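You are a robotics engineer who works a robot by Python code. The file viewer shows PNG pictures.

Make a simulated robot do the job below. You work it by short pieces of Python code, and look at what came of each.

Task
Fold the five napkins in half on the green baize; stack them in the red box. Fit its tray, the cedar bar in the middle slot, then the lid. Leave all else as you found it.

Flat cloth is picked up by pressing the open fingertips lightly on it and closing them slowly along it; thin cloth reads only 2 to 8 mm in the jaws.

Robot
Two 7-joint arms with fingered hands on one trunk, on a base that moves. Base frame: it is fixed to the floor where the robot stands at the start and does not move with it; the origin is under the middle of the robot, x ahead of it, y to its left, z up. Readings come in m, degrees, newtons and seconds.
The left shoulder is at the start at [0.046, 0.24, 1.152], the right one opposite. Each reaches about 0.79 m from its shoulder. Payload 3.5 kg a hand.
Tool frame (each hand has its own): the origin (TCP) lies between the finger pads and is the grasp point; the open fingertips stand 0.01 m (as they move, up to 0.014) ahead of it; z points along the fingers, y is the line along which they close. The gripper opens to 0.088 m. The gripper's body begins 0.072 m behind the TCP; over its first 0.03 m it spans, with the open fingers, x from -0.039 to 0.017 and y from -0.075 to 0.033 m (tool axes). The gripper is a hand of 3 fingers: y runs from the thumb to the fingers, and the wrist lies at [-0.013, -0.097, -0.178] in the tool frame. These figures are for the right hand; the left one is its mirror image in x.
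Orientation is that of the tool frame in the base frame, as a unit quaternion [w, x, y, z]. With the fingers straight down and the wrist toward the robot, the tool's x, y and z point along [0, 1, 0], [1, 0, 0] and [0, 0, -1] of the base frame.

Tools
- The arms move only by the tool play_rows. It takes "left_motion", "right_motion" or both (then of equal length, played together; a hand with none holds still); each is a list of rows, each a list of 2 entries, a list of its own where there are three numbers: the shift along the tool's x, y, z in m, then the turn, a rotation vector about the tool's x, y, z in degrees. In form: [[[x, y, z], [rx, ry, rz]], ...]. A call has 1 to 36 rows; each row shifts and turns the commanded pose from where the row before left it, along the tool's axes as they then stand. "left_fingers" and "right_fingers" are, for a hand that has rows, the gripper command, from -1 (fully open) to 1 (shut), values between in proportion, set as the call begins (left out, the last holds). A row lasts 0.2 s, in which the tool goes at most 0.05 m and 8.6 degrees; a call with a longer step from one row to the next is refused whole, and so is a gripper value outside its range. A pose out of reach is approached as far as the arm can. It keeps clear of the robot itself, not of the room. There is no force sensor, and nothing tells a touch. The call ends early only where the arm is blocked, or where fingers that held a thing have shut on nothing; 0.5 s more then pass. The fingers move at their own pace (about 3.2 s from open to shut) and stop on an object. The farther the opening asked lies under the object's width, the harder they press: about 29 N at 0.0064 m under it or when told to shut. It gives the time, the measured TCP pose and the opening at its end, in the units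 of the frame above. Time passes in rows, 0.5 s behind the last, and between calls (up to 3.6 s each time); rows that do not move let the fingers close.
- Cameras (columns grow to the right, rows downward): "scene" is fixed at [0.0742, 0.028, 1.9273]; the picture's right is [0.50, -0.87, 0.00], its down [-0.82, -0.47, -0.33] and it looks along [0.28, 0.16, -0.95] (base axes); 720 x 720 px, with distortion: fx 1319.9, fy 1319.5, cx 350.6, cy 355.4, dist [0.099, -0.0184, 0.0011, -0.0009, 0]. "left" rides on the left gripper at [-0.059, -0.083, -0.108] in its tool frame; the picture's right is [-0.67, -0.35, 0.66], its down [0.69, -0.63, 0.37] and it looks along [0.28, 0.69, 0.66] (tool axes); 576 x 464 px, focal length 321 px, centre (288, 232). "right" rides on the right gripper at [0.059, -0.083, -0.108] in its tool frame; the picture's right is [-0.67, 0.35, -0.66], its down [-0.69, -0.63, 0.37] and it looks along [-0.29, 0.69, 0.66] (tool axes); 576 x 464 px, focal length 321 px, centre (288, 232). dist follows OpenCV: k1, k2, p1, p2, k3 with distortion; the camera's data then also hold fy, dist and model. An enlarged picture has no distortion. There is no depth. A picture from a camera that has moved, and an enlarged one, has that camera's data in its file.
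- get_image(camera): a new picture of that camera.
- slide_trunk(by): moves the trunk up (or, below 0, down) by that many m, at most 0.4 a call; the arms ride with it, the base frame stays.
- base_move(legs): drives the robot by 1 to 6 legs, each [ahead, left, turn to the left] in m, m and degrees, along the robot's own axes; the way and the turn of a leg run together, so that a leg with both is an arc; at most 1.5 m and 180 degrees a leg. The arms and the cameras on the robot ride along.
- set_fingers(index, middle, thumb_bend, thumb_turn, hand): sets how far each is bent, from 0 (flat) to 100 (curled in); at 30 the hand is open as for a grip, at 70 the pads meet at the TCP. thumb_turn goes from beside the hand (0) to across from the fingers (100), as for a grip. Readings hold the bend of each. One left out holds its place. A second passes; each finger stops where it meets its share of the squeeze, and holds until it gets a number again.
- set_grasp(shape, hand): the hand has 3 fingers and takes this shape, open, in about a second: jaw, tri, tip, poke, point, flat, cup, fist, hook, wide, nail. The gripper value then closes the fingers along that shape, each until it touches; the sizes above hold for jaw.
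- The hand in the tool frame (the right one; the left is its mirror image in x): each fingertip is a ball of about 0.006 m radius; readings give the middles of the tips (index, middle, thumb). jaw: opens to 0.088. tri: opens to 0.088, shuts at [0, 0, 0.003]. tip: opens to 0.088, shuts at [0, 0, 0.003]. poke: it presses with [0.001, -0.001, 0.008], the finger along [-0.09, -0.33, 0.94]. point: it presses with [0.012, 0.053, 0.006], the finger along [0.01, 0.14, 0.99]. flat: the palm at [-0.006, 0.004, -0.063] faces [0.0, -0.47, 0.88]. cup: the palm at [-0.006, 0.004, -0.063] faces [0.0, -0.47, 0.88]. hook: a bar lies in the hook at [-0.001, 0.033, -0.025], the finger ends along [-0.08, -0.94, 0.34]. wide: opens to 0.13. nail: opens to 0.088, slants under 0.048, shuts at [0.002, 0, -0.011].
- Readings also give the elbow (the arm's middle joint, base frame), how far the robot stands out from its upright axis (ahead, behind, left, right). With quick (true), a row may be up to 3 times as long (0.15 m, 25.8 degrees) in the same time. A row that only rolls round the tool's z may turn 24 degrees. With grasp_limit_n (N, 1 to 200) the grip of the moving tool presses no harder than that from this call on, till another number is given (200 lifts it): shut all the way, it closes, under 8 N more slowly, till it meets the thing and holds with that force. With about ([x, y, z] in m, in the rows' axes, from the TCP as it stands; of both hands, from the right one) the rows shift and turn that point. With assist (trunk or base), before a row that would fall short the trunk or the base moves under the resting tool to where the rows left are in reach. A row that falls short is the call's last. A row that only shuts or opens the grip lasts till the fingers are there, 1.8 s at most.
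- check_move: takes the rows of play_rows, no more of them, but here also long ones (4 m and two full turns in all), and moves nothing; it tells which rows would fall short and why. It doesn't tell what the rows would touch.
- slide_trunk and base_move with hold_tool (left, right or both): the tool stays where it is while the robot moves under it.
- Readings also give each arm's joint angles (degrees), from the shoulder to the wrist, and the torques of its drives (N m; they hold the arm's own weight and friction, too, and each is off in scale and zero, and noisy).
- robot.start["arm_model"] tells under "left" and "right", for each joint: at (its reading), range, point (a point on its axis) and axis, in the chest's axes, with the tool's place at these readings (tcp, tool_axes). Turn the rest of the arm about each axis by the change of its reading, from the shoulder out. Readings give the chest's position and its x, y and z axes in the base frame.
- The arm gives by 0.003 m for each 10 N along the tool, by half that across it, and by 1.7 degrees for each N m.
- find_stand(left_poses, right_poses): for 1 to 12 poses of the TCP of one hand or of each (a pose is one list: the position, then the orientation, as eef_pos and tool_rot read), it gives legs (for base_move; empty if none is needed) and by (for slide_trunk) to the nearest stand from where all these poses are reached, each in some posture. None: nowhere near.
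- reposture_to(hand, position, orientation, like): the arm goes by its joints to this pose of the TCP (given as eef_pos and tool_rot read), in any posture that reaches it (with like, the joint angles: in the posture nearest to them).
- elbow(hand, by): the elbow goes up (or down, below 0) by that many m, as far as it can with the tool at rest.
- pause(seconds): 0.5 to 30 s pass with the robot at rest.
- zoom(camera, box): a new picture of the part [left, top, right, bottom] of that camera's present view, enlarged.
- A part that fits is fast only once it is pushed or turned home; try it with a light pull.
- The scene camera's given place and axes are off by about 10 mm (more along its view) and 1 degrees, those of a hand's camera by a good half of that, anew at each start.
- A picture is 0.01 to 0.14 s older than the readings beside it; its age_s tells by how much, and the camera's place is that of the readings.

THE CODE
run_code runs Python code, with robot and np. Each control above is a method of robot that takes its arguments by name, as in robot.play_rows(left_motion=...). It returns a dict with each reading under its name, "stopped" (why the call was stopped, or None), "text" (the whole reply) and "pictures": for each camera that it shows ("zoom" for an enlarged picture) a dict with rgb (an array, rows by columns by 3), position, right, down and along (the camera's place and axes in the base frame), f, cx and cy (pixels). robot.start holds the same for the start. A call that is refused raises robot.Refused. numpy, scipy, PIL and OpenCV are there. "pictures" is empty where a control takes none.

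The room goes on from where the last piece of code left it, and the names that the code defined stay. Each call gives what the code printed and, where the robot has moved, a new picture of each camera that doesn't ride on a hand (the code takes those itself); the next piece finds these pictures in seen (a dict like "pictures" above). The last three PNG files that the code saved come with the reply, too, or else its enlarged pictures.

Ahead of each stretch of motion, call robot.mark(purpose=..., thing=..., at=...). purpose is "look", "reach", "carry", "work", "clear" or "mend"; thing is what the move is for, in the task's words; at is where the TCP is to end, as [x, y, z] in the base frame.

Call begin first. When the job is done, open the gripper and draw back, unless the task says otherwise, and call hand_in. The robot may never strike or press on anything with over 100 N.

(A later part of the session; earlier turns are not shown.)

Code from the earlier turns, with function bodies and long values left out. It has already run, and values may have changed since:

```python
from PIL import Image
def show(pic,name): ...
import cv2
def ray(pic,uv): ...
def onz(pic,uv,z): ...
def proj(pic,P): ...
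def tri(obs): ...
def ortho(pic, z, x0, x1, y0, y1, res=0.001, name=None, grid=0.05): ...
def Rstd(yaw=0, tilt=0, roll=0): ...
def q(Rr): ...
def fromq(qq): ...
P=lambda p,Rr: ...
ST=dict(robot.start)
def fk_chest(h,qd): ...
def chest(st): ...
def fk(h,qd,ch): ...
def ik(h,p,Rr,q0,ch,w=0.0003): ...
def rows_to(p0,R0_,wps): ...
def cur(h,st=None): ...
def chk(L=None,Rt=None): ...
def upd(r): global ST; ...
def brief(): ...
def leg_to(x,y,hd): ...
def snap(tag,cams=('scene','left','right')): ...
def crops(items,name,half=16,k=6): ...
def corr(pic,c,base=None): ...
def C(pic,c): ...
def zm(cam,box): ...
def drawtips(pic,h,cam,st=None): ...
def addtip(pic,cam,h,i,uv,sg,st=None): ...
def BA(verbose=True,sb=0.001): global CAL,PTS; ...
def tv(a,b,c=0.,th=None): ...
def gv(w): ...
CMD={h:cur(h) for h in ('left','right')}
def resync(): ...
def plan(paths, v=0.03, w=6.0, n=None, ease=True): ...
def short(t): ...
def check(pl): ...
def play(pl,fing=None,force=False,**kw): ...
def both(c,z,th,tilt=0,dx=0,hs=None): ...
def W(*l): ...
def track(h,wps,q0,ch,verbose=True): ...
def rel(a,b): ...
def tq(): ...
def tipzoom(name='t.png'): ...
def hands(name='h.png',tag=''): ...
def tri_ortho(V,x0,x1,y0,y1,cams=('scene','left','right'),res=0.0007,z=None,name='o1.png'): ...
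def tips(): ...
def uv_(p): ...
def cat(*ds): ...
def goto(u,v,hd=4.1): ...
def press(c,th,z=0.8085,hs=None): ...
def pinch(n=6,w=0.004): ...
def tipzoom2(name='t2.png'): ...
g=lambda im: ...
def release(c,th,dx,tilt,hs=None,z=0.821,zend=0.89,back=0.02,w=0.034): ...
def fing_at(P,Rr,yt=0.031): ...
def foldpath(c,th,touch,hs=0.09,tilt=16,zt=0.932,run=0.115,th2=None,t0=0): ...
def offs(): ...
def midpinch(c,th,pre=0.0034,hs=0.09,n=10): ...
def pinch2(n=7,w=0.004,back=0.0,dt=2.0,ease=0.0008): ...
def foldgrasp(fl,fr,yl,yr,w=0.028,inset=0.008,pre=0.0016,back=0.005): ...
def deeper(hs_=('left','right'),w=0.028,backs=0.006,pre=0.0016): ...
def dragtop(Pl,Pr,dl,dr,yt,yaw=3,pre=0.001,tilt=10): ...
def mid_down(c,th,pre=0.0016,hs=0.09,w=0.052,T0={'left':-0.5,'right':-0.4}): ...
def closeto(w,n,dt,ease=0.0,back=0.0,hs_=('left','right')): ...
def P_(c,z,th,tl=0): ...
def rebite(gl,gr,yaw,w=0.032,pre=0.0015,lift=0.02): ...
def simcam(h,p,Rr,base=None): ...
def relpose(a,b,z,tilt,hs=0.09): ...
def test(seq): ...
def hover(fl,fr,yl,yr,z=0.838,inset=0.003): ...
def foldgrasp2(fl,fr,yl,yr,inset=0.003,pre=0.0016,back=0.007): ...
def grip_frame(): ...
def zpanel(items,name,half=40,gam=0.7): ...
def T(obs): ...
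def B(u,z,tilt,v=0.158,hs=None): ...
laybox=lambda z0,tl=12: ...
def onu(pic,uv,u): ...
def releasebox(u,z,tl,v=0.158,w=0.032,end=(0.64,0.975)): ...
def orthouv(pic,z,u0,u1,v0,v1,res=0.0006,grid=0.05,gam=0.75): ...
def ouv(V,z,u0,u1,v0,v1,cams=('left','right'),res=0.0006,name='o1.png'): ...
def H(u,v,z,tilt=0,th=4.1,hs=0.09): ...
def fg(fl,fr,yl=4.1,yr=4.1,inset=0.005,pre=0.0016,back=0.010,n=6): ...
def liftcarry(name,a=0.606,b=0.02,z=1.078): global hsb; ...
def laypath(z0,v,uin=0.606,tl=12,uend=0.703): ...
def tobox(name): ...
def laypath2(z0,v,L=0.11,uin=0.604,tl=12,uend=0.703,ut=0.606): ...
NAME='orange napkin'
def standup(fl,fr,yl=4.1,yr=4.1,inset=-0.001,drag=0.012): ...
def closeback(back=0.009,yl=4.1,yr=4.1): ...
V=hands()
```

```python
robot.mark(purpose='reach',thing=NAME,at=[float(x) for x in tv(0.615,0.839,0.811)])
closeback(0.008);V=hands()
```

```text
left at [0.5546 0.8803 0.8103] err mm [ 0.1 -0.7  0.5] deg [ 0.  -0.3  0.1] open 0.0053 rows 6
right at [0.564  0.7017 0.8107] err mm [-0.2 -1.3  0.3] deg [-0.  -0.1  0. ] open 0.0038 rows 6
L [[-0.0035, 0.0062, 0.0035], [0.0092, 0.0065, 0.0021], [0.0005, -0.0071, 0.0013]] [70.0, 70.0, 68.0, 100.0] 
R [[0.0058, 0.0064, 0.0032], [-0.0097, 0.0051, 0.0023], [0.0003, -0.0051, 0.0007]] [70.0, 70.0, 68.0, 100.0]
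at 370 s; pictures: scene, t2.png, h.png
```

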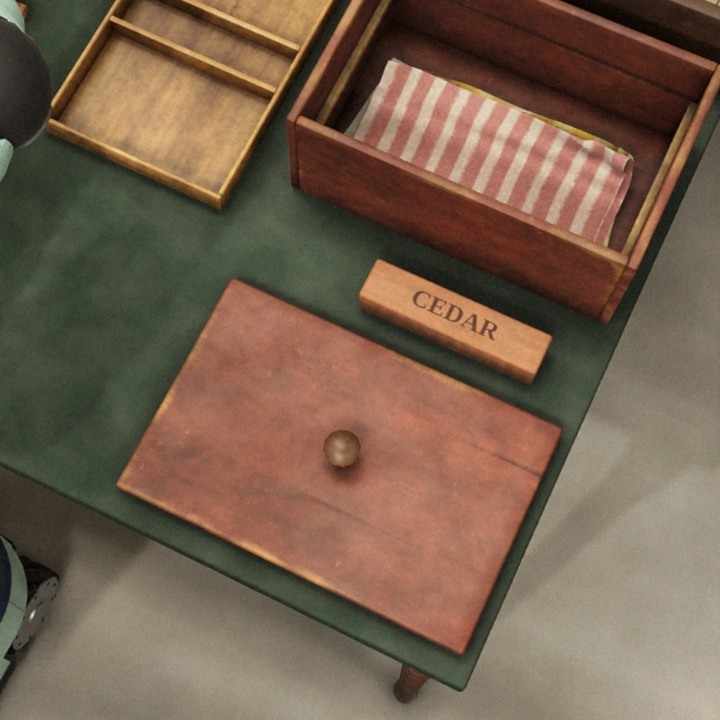

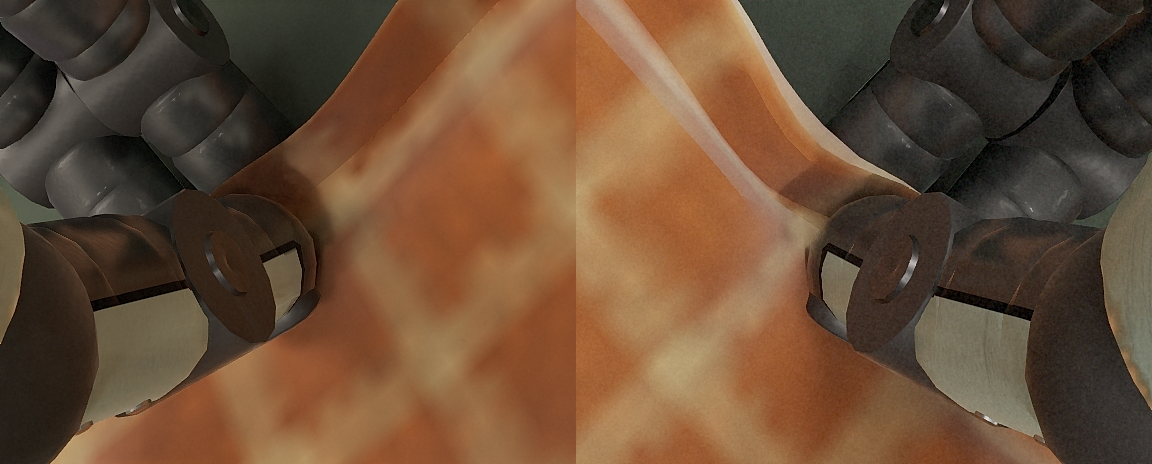

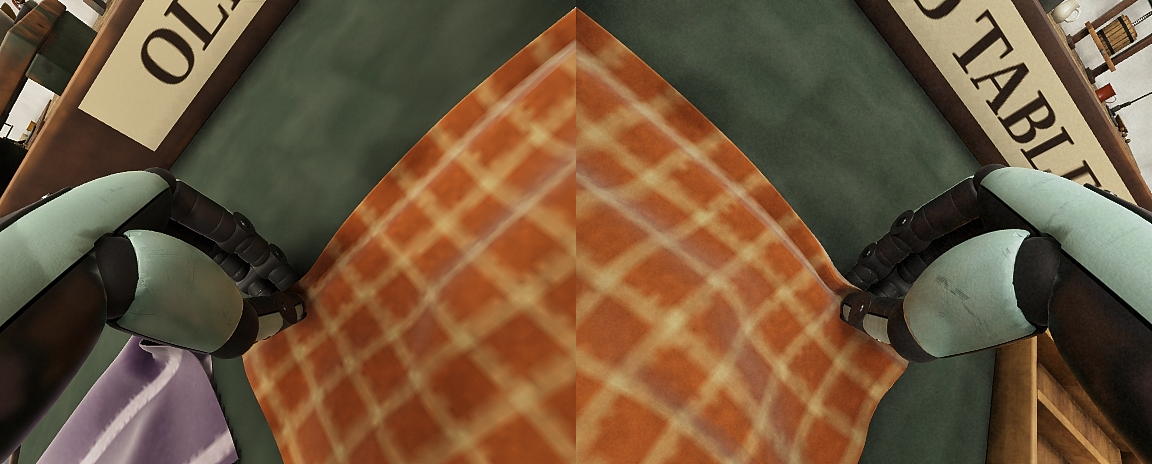

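```python
V=liftcarry(NAME)
```

```text
[0.6145 0.75  ] 0.08912924852391281 3.111347428271237
left at [0.5303 0.8676 1.0778] err mm [-0.8 -0.6 -0.2] deg [0.2 0.1 0.1] open 0.0 rows 13
right at [0.5435 0.6877 1.0781] err mm [-0.5 -0.7  0.1] deg [ 0.   0.  -0.2] open 0.0053 rows 13
L [[-0.0048, 0.0053, 0.0033], [0.0087, 0.0052, 0.0039], [-0.0005, -0.0066, 0.0021]] [70.0, 70.0, 69.0, 100.0] 
R [[0.0047, 0.0067, 0.0031], [-0.0099, 0.0084, 0.0023], [0.0006, -0.0091, 0.0016]] [69.0, 68.0, 68.0, 100.0]
[96.4, 44.9, -37.8, 92.5, 106.3, -133.8, 103.4] [141.7, 50.4, -107.5, 89.1, -104.4, 74.6, -134.0] [0.302, 1.076, 1.1] [0.281, 0.431, 1.282] [0.65, 0.24, 0.41, 0.38]
at 374 s; pictures: scene, h.png, t2.png
```

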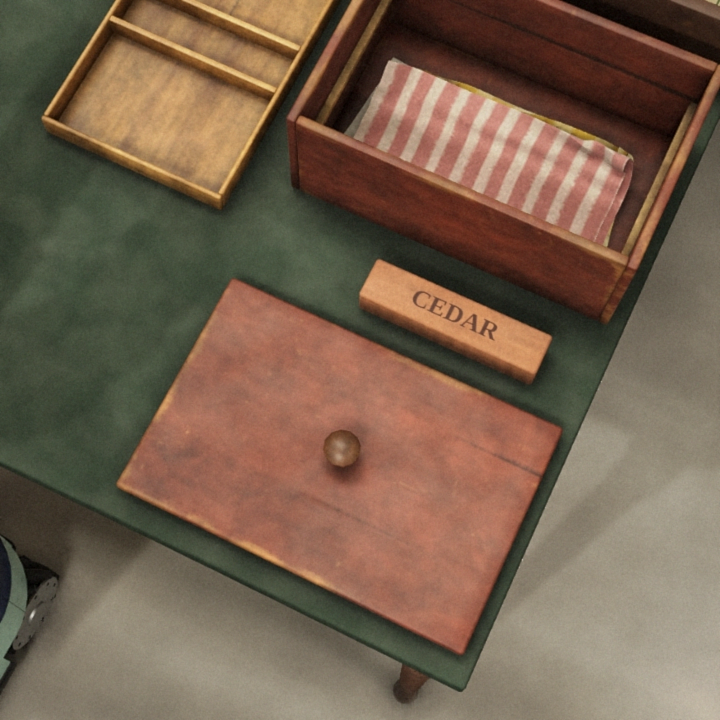

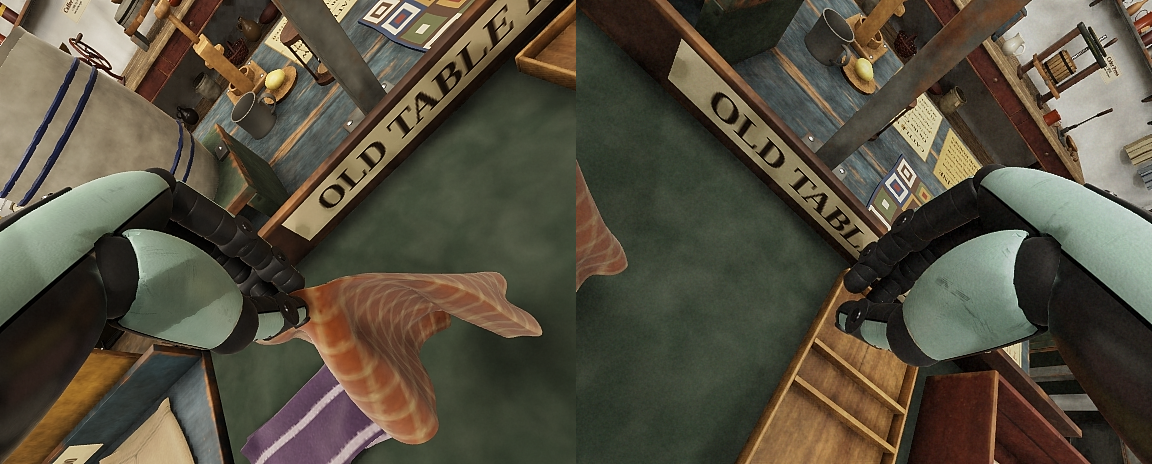

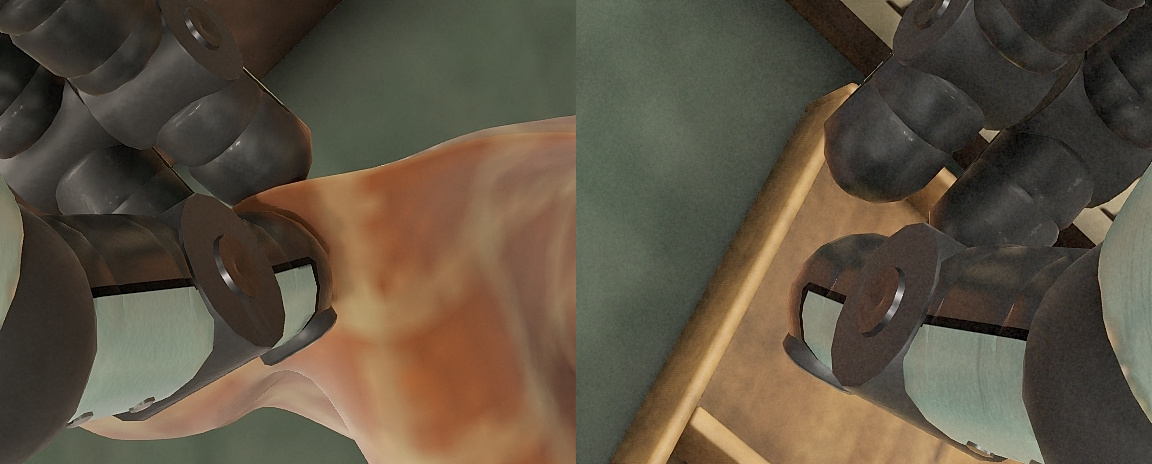

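```python
za=zm('left',[250,200,576,463]);zb=zm('right',[0,140,160,269+40])
Image.fromarray(g(cv2.resize(za['rgb'],None,fx=2,fy=2,interpolation=cv2.INTER_CUBIC))).save('z1.png');show(zb,'z2.png')
Lx=C(V['left'],'left');Rx=C(V['right'],'right')
for a,b in [((541,334),(50,266)),((505,279),(50,266)),((541,334),(8,285)),((505,279),(5,165))]:
    T([(Lx,a),(Rx,b)])
print(uv_(Lx['position']),Lx['position'][2],uv_(cur('left')[0]))
```

```text
u,v,z [0.5537 0.7451 1.0006] [0.0221, 0.0221]
u,v,z [0.6072 0.746  0.8727] [0.0026, 0.0026]
u,v,z [0.5665 0.755  0.8922] [0.0114, 0.0114]
u,v,z [0.5545 0.7545 1.0673] [0.0102, 0.0102]
[0.5079 0.7645] 1.1851251549380113 [0.591  0.8275]
at 376 s; pictures: z1.png, z2.png
```

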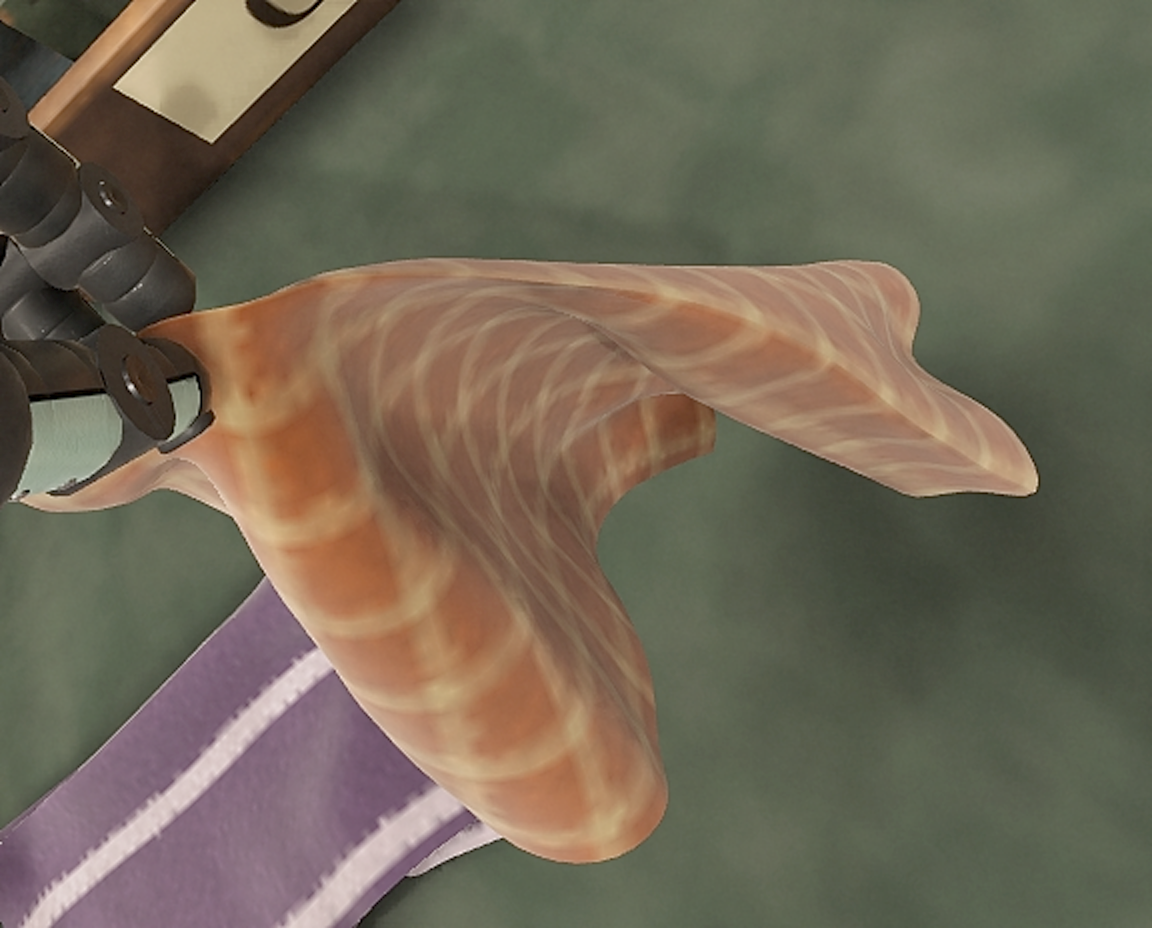

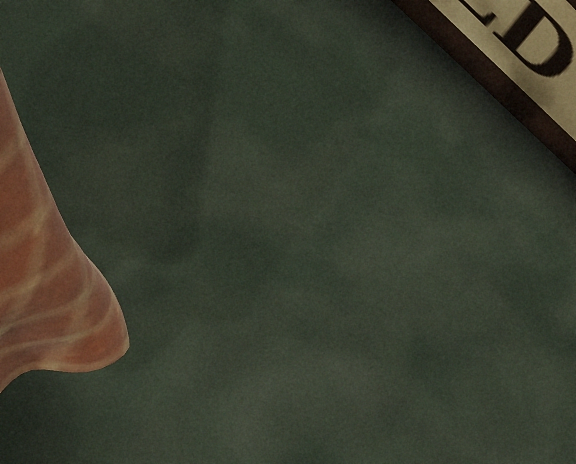

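```python
robot.mark(purpose='mend',thing=NAME,at=[float(x) for x in tv(0.615,0.838,0.868)])
def HL(u,v,z,hs=0.09): return H(u,v-hs,z,hs=hs)
path=W(HL(0.605,0.72,1.078),HL(0.612,0.68,1.062),HL(0.614,0.712,1.008),HL(0.615,0.785,0.95),HL(0.615,0.822,0.903),HL(0.615,0.838,0.868))
pl=plan(path,v=0.02,w=4);print(check(pl),len(pl['left']))
play(pl,fing={'right':gv(0.03)});tips()
V=hands();ouv(V,0.81,0.48,0.74,0.57,0.91,res=0.00055)
```

```text
every row is in reach 24
left at [0.5528 0.8797 0.8674] err mm [-0.7 -0.1 -0.6] deg [ 0.2 -0.3  0.1] open 0.0 rows 24
right at [0.5663 0.6997 0.8681] err mm [-0.1 -0.6  0.1] deg [-0.2 -0.   0.2] open 0.0312 rows 24
L [[-0.0048, 0.0053, 0.0033], [0.0087, 0.0052, 0.0039], [-0.0005, -0.0066, 0.0021]] [70.0, 69.0, 69.0, 100.0] 
R [[0.0052, 0.021, 0.0032], [-0.0094, 0.021, 0.0034], [0.0, -0.0217, 0.0014]] [57.0, 57.0, 56.0, 100.0]
at 382 s; pictures: scene, h.png, o1.png
```

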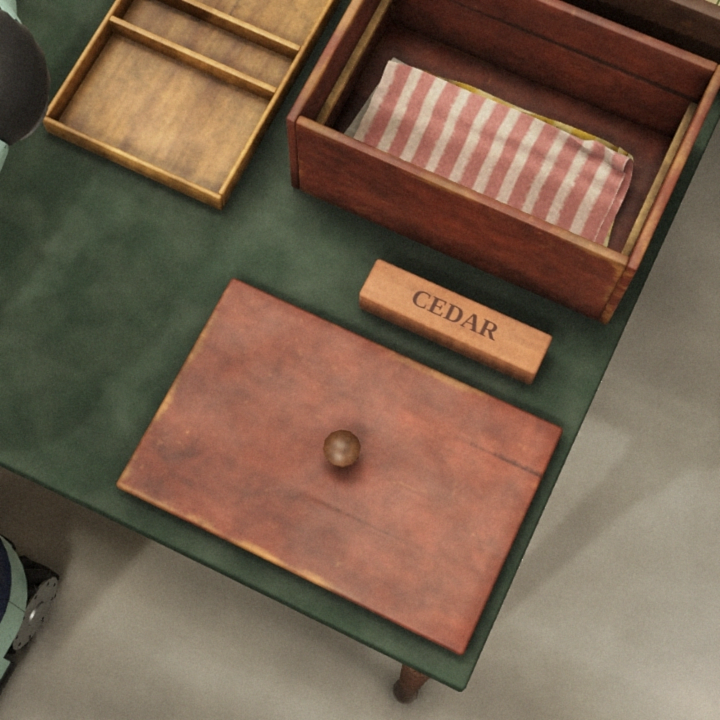

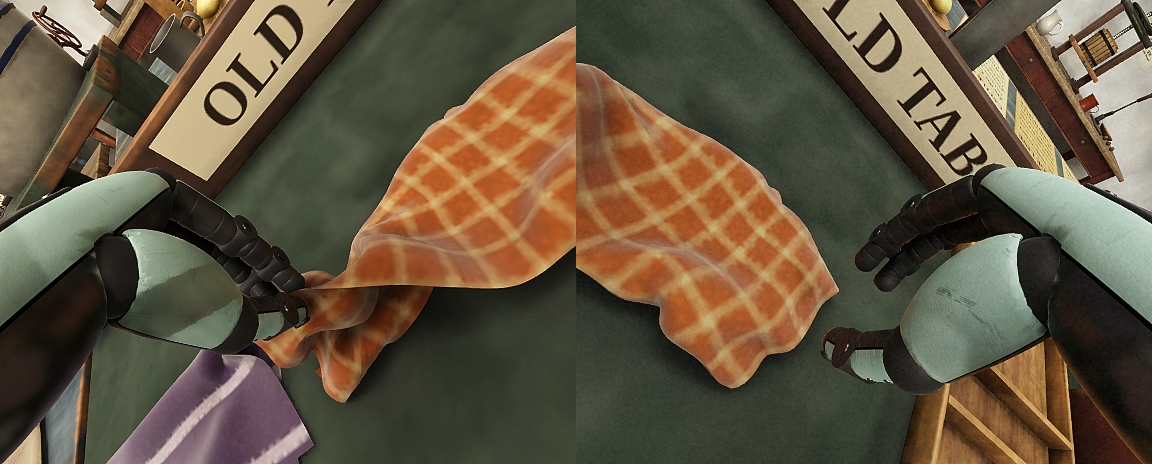

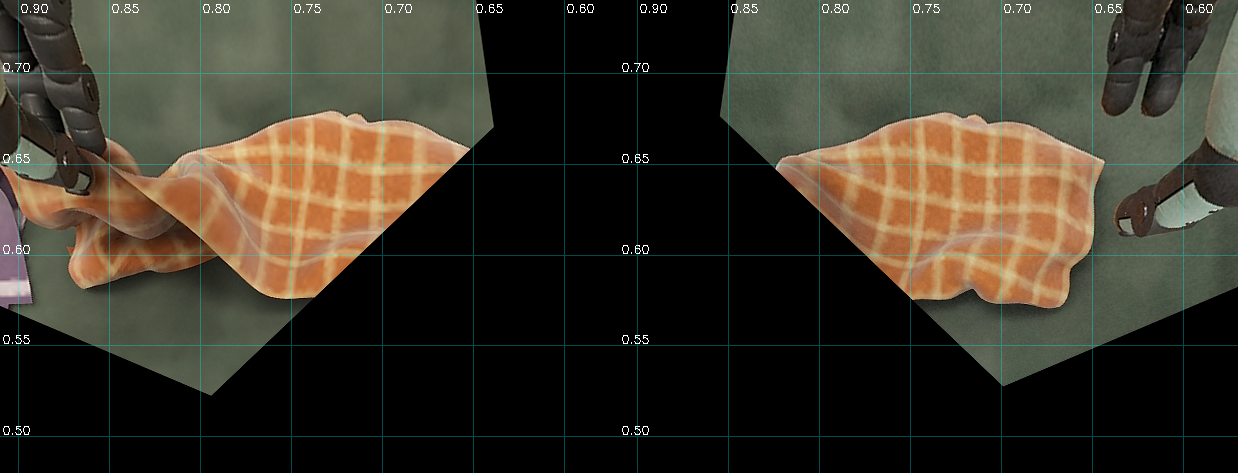

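```python
za=zm('left',[280,150,480,350]);zb=zm('left',[340,20,576,300]);zc=zm('right',[0,50,290,400])
up=lambda z:g(cv2.resize(z['rgb'],None,fx=2,fy=2,interpolation=cv2.INTER_CUBIC))
Image.fromarray(up(za)).save('z1.png');Image.fromarray(up(zb)).save('z2.png');Image.fromarray(up(zc)).save('z3.png')
VO2=V
```

```text
at 382 s; pictures: z1.png, z2.png, z3.png
```

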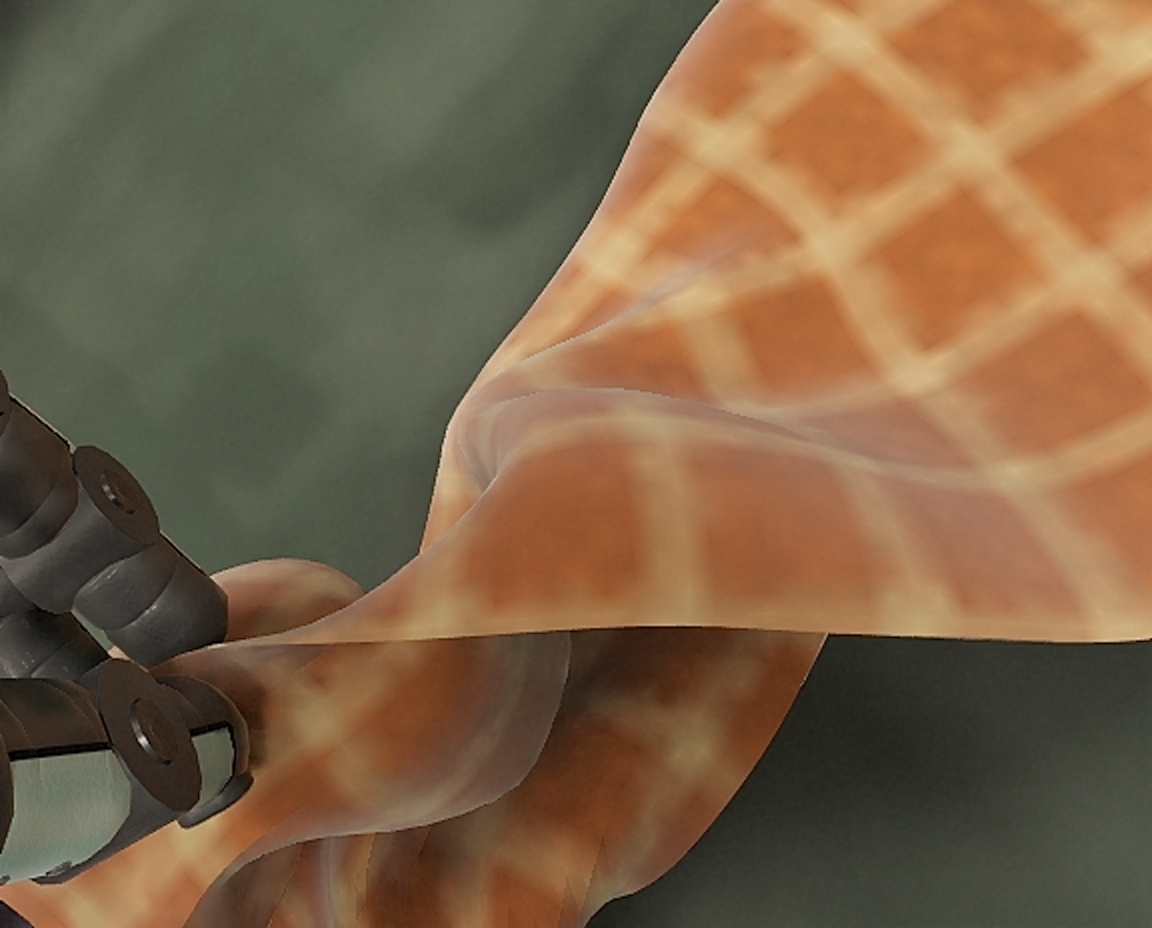

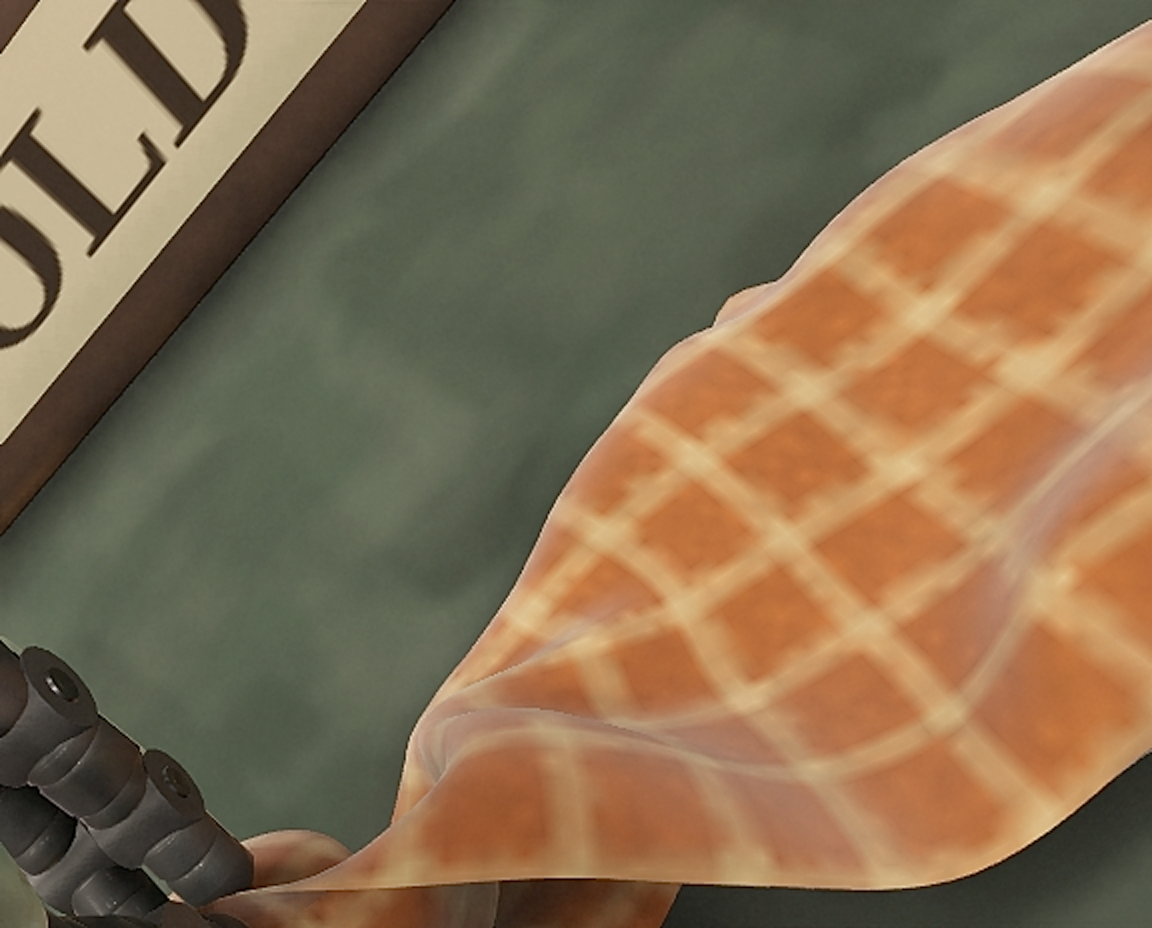

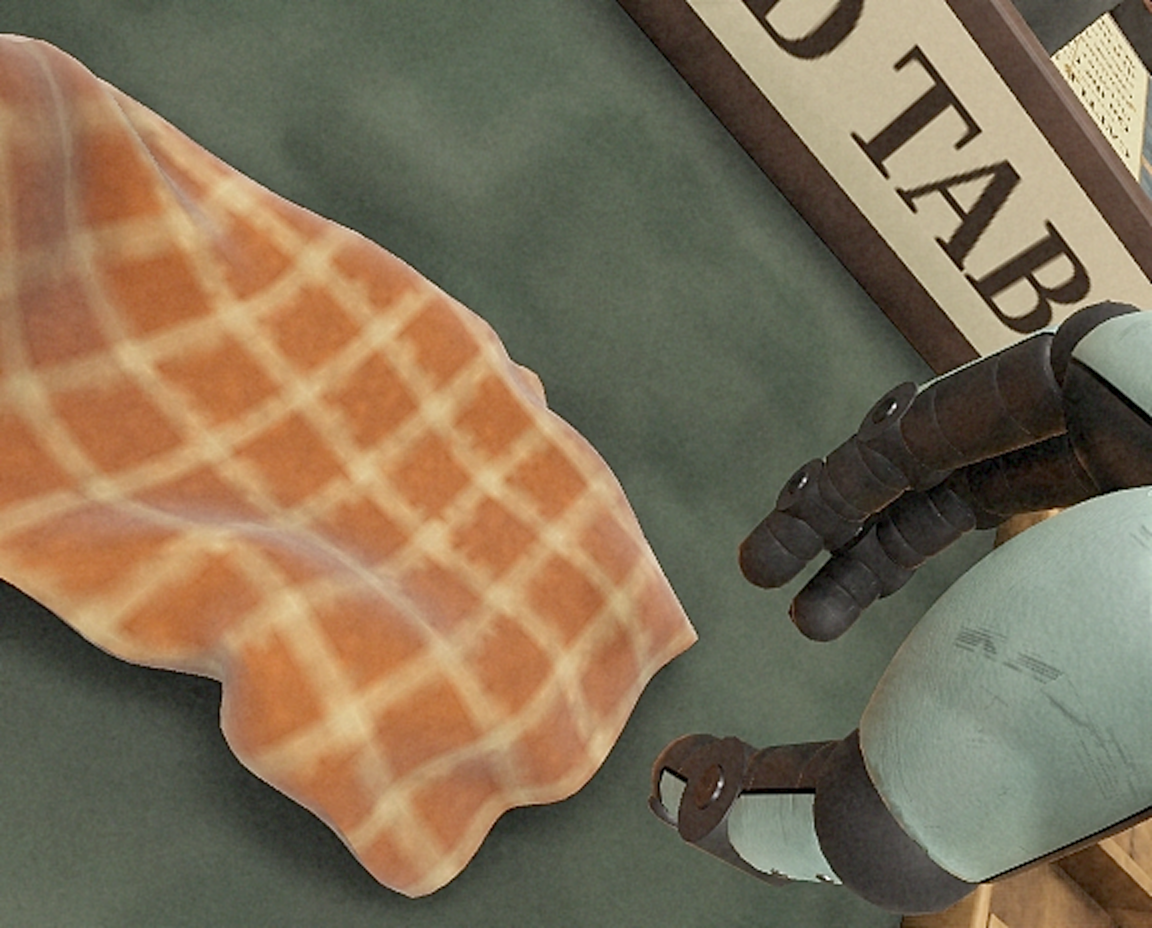

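```python
Zb=C(zb,'left');Zc=C(zc,'right')
for n,a,b in [('B4',(810,775),(20,390)),('B5',(950,715),(100,490)),('B6',(1050,590),(210,545)),('C5',(865,630),(210,450)),('D5',(780,540),(300,395)),('E5',(695,460),(380,330)),('D6',(900,468),(365,468)),('D7',(1035,370),(435,545)),('E7',(925,310),(490,480)),('E8',(1045,195),(555,540)),('D8',(1150,250),(500,597))]:
    print(n,end=' ');T([(Zb,np.array(a)/2),(Zc,np.array(b)/2)])
for n,b in [('B6',(210,545)),('B7',(300,600)),('B8',(350,715)),('B9',(390,805)),('C8',(440,655)),('C9',(490,735)),('sil8',(250,765)),('sil9',(345,835)),('end',(415,895)),('corner',(697,638))]:
    print(n,[uv_(onz(Zc,np.array(b)/2,z)).round(3) for z in (0.805,0.815,0.825,0.835)])
Lx=C(V['left'],'left');Rx=C(V['right'],'right');print(uv_(Rx['position']),Rx['position'][2])
```

```text
B4 u,v,z [0.5955 0.7666 0.82  ] [0.0004, 0.0004]
B5 u,v,z [0.5919 0.7492 0.8163] [0.0001, 0.0001]
B6 u,v,z [0.5935 0.7317 0.8228] [0.0005, 0.0005]
C5 u,v,z [0.6122 0.7456 0.8082] [0.0004, 0.0004]
D5 u,v,z [0.6306 0.7431 0.8121] [0.0006, 0.0006]
E5 u,v,z [0.6483 0.7422 0.82  ] [0.0001, 0.0001]
D6 u,v,z [0.6273 0.7249 0.8116] [0.0, 0.0]
D7 u,v,z [0.6241 0.7049 0.8124] [0.0002, 0.0002]
E7 u,v,z [0.641  0.7058 0.8174] [0.0002, 0.0002]
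E8 u,v,z [0.6373 0.6881 0.8229] [0.0006, 0.0006]
D8 u,v,z [0.6204 0.6896 0.8213] [0.0009, 0.0009]
B6 [array([0.6  , 0.733]), array([0.596, 0.732]), array([0.592, 0.731]), array([0.588, 0.73 ])]
B7 [array([0.602, 0.716]), array([0.598, 0.716]), array([0.594, 0.716]), array([0.59 , 0.716])]
B8 [array([0.591, 0.695]), array([0.588, 0.696]), array([0.584, 0.698]), array([0.581, 0.699])]
B9 [array([0.583, 0.679]), array([0.58 , 0.681]), array([0.577, 0.684]), array([0.574, 0.686])]
C8 [array([0.61 , 0.689]), array([0.606, 0.691]), array([0.601, 0.692]), array([0.597, 0.694])]
C9 [array([0.604, 0.671]), array([0.6  , 0.674]), array([0.596, 0.677]), array([0.592, 0.679])]
sil8 [array([0.575, 0.703]), array([0.573, 0.703]), array([0.57 , 0.704]), array([0.568, 0.705])]
sil9 [array([0.575, 0.683]), array([0.572, 0.685]), array([0.57 , 0.687]), array([0.568, 0.689])]
end [array([0.573, 0.666]), array([0.571, 0.669]), array([0.569, 0.672]), array([0.566, 0.675])]
corner [array([0.655, 0.641]), array([0.648, 0.645]), array([0.641, 0.65 ]), array([0.634, 0.654])]
[0.5356 0.7164] 0.9740217681346012
at 382 s; pictures: none, as the robot has not moved
```

```python
robot.mark(purpose='mend',thing=NAME,at=[float(x) for x in tv(0.565,0.694,0.812)])
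h='right';o=offs()[h]
pl=plan({h:[(tv(0.572,0.688,0.856)-o,Rstd(2,-3)),(tv(0.565,0.694,0.835)-o,Rstd(1,-4)),(tv(0.565,0.694,0.8108)-o,Rstd(1,-4))]},v=0.014,w=4)
play(pl,fing=gv(0.023));tips();tq()
V=hands();z=zm('right',[176,200,376,400]);Image.fromarray(up(z)).save('z1.png')
```

```text
right at [0.5139 0.7326 0.8124] err mm [-0.1 -0.6  1.7] deg [-0.1 -0.1  0.1] open 0.0232 rows 9
L [[-0.0048, 0.0053, 0.0033], [0.0087, 0.0052, 0.0039], [-0.0005, -0.0066, 0.0021]] [70.0, 69.0, 69.0, 100.0] 
R [[0.0047, 0.0167, 0.0027], [-0.0085, 0.0169, 0.0031], [0.0003, -0.0178, 0.0028]] [60.0, 60.0, 60.0, 100.0]
tq L [15.11, 3.36, 6.11, 1.48, -0.23, 0.12, 0.05] R [11.44, 3.29, 4.32, -1.53, -0.03, -0.08, 0.07]
at 384 s; pictures: scene, h.png, z1.png
```

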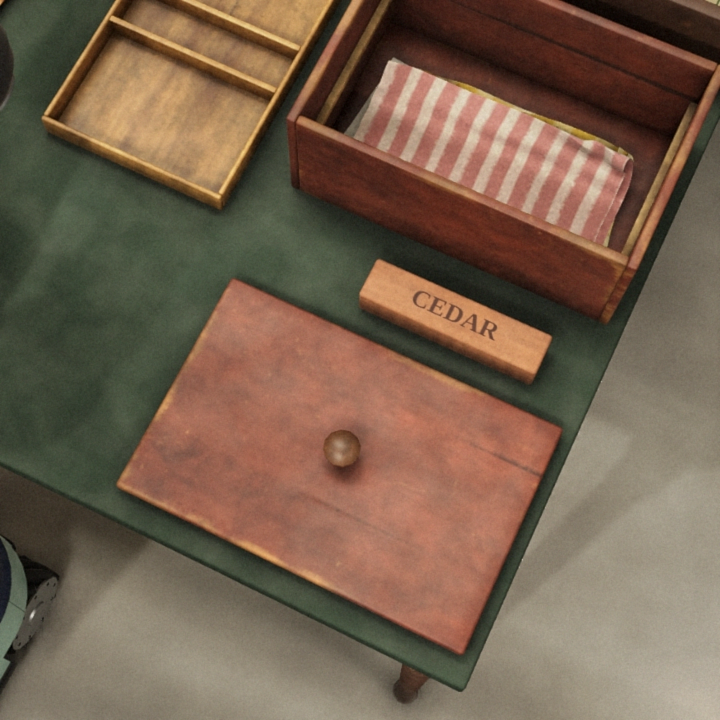

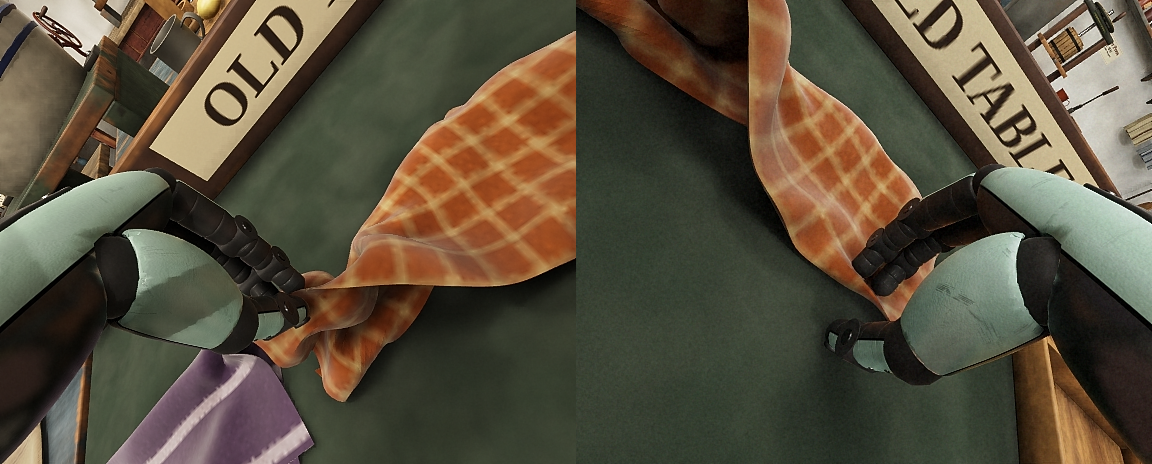

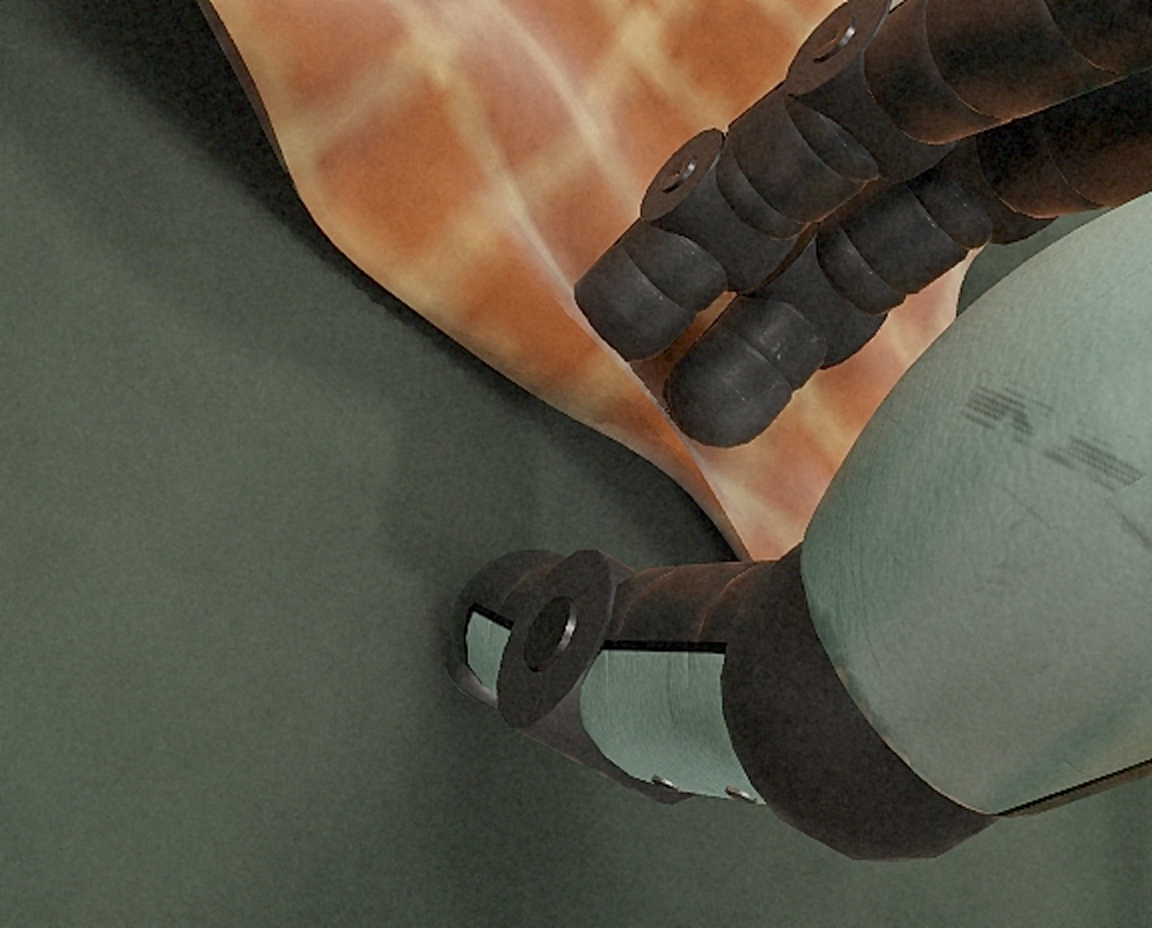

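```python
robot.mark(purpose='mend',thing=NAME,at=[float(x) for x in tv(0.583,0.694,0.811)])
h='right';p0=CMD[h][0].copy()
seq=[(p0+tv(0.018*s,0,0,1)+[0,0,dz],Rstd(1,t)) for s,dz,t in [(0.2,-0.0002,-4),(0.5,-0.0004,-4),(0.8,-0.0005,-4),(1,-0.0005,-3),(1,-0.0003,-2),(1,-0.0002,-2)]]
try: play({h:seq},fing=gv(0.004))
except RuntimeError as e: print(e)
tips();V=hands();z=zm('right',[176,200,376,400]);Image.fromarray(up(z)).save('z1.png')
```

```text
right at [0.5316 0.7329 0.8105] err mm [-0.4 -0.6  0. ] deg [-0.1 -0.  -0. ] open 0.0061 rows 6
L [[-0.0048, 0.0053, 0.0033], [0.0087, 0.0052, 0.0039], [-0.0005, -0.0066, 0.0021]] [70.0, 69.0, 69.0, 100.0] 
R [[0.0025, 0.007, 0.0017], [-0.0094, 0.004, 0.0012], [-0.001, -0.0027, -0.0003]] [70.0, 71.0, 69.0, 100.0]
at 386 s; pictures: scene, h.png, z1.png
```

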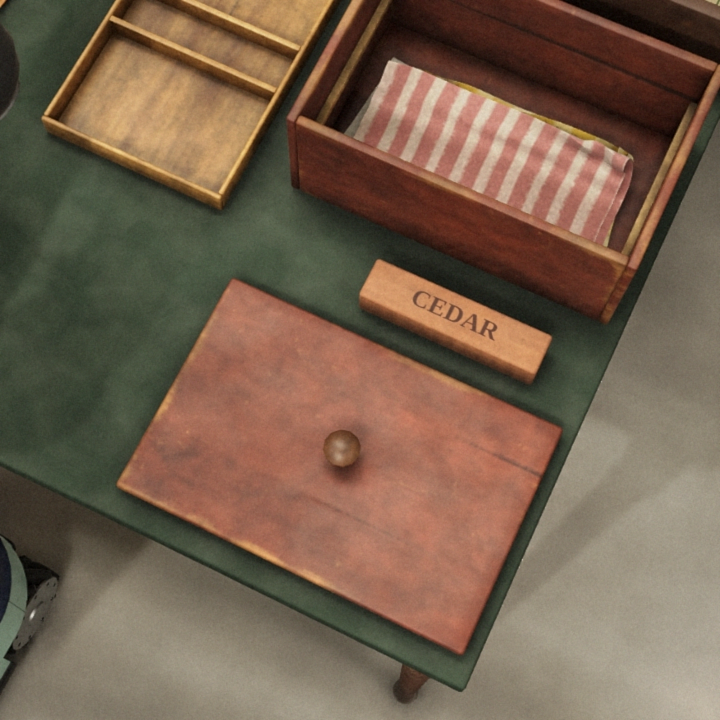

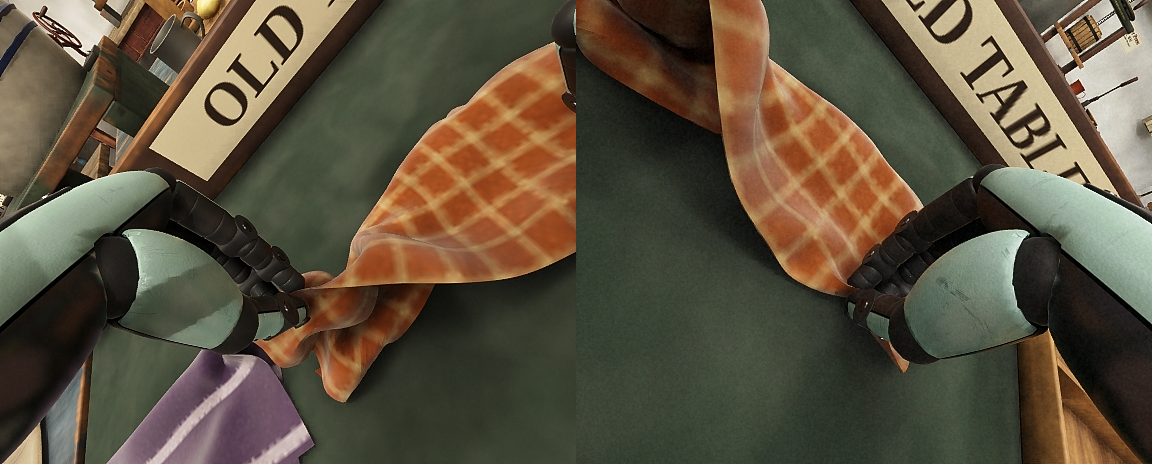

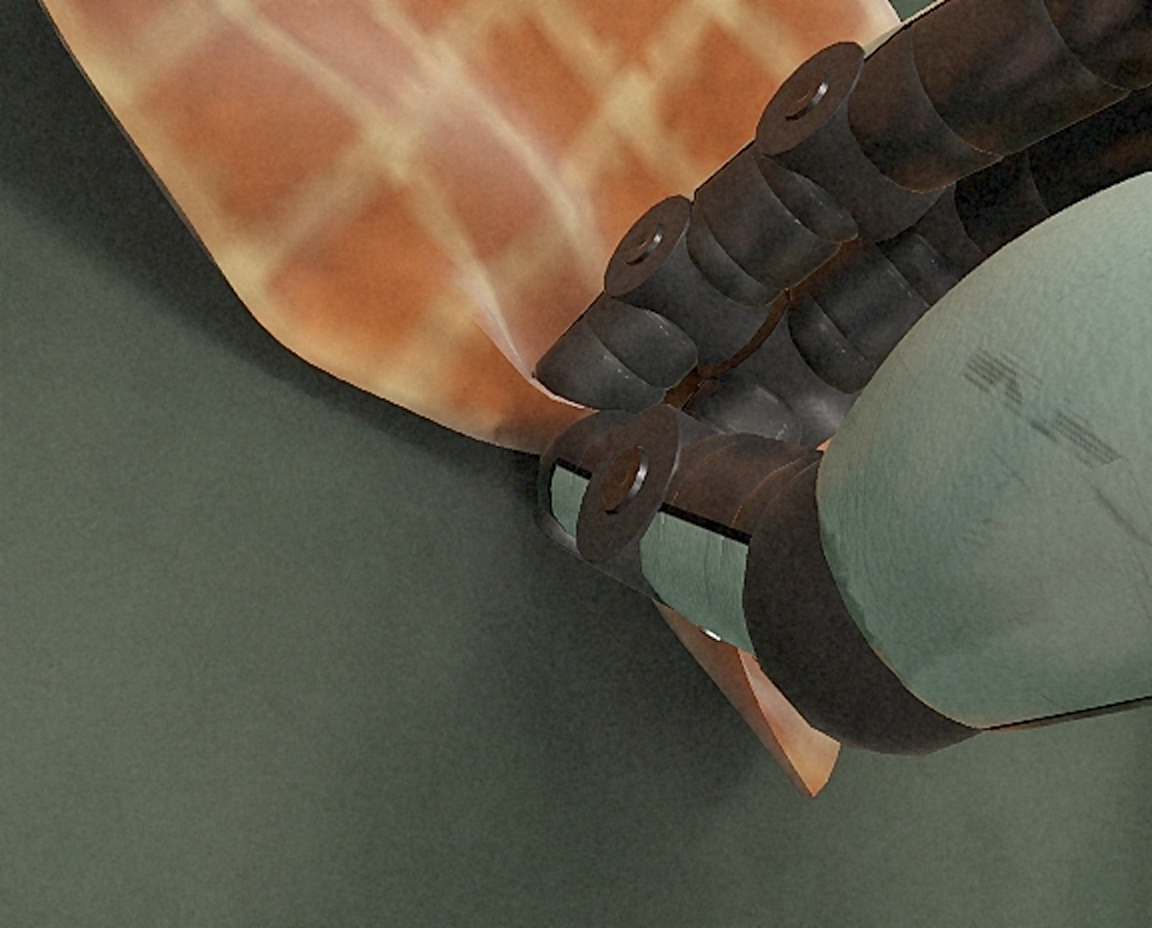

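```python
robot.mark(purpose='mend',thing=NAME,at=[float(x) for x in tv(0.585,0.672,0.885)])
path={'left':[(tv(0.613,0.838,0.869),Rstd(4.1,0)),(tv(0.60,0.839,0.877),Rstd(4.1,0)),(tv(0.585,0.84,0.89),Rstd(4.1,0))],
      'right':[(tv(0.583,0.693,0.826),Rstd(2,-1)),(tv(0.584,0.682,0.858),Rstd(3,0)),(tv(0.585,0.673,0.89),Rstd(4.1,0))]}
play(plan(path,v=0.014,w=4));tips()
V=hands();tipzoom2()
```

```text
left at [0.5227 0.8792 0.8894] err mm [-0.7 -0.5 -0.6] deg [ 0.2 -0.3  0.1] open 0.0 rows 7
right at [0.5352 0.7126 0.8898] err mm [-0.2 -0.5 -0.2] deg [-0.2 -0.  -0.2] open 0.0019 rows 7
L [[-0.0048, 0.0053, 0.0033], [0.0087, 0.0052, 0.0039], [-0.0005, -0.0066, 0.0021]] [70.0, 69.0, 69.0, 100.0] 
R [[0.0055, 0.0082, 0.0045], [-0.0097, 0.0078, 0.0034], [0.0003, -0.0087, 0.003]] [68.0, 68.0, 69.0, 100.0]
at 388 s; pictures: scene, h.png, t2.png
```

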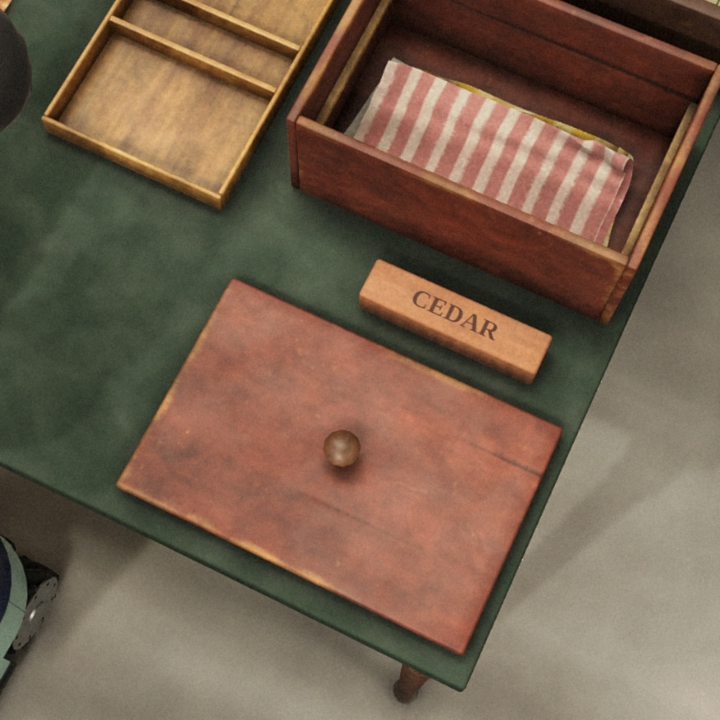

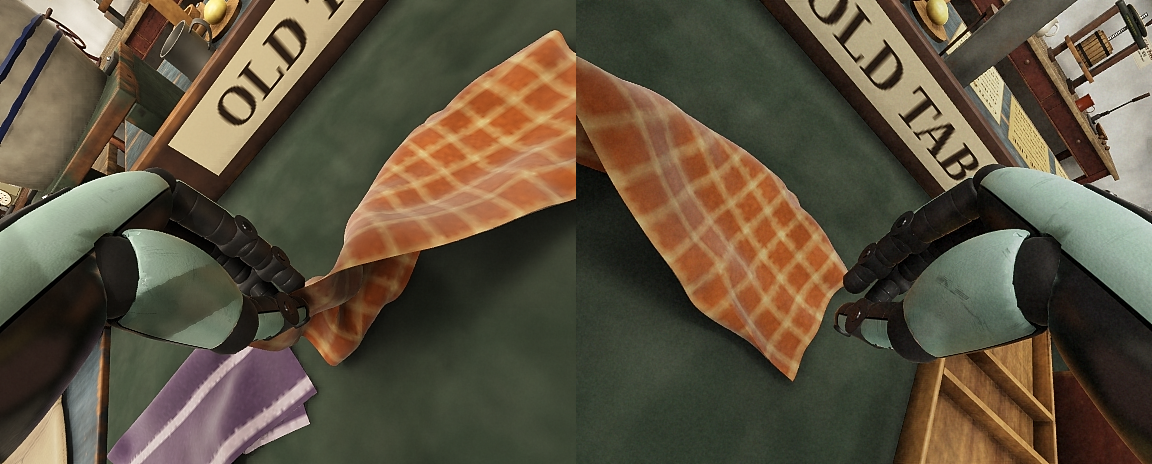

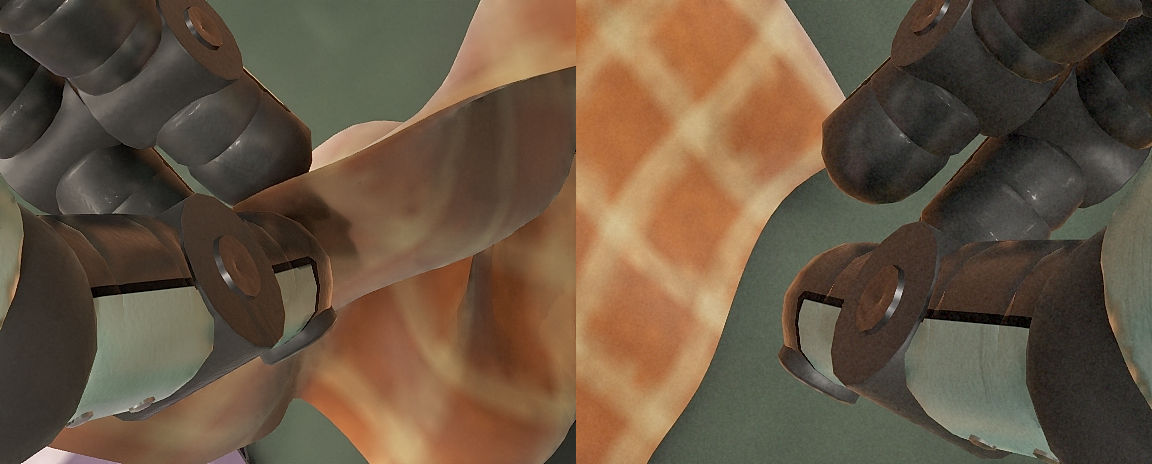

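```python
zb=zm('left',[340,20,576,300]);zc=zm('right',[0,100,290,400])
Image.fromarray(up(zb)).save('z2.png');Image.fromarray(up(zc)).save('z3.png');Zb=C(zb,'left');Zc=C(zc,'right')
ouv(V,0.815,0.48,0.74,0.57,0.91,res=0.00055)
```

```text
at 388 s; pictures: z2.png, z3.png, o1.png
```

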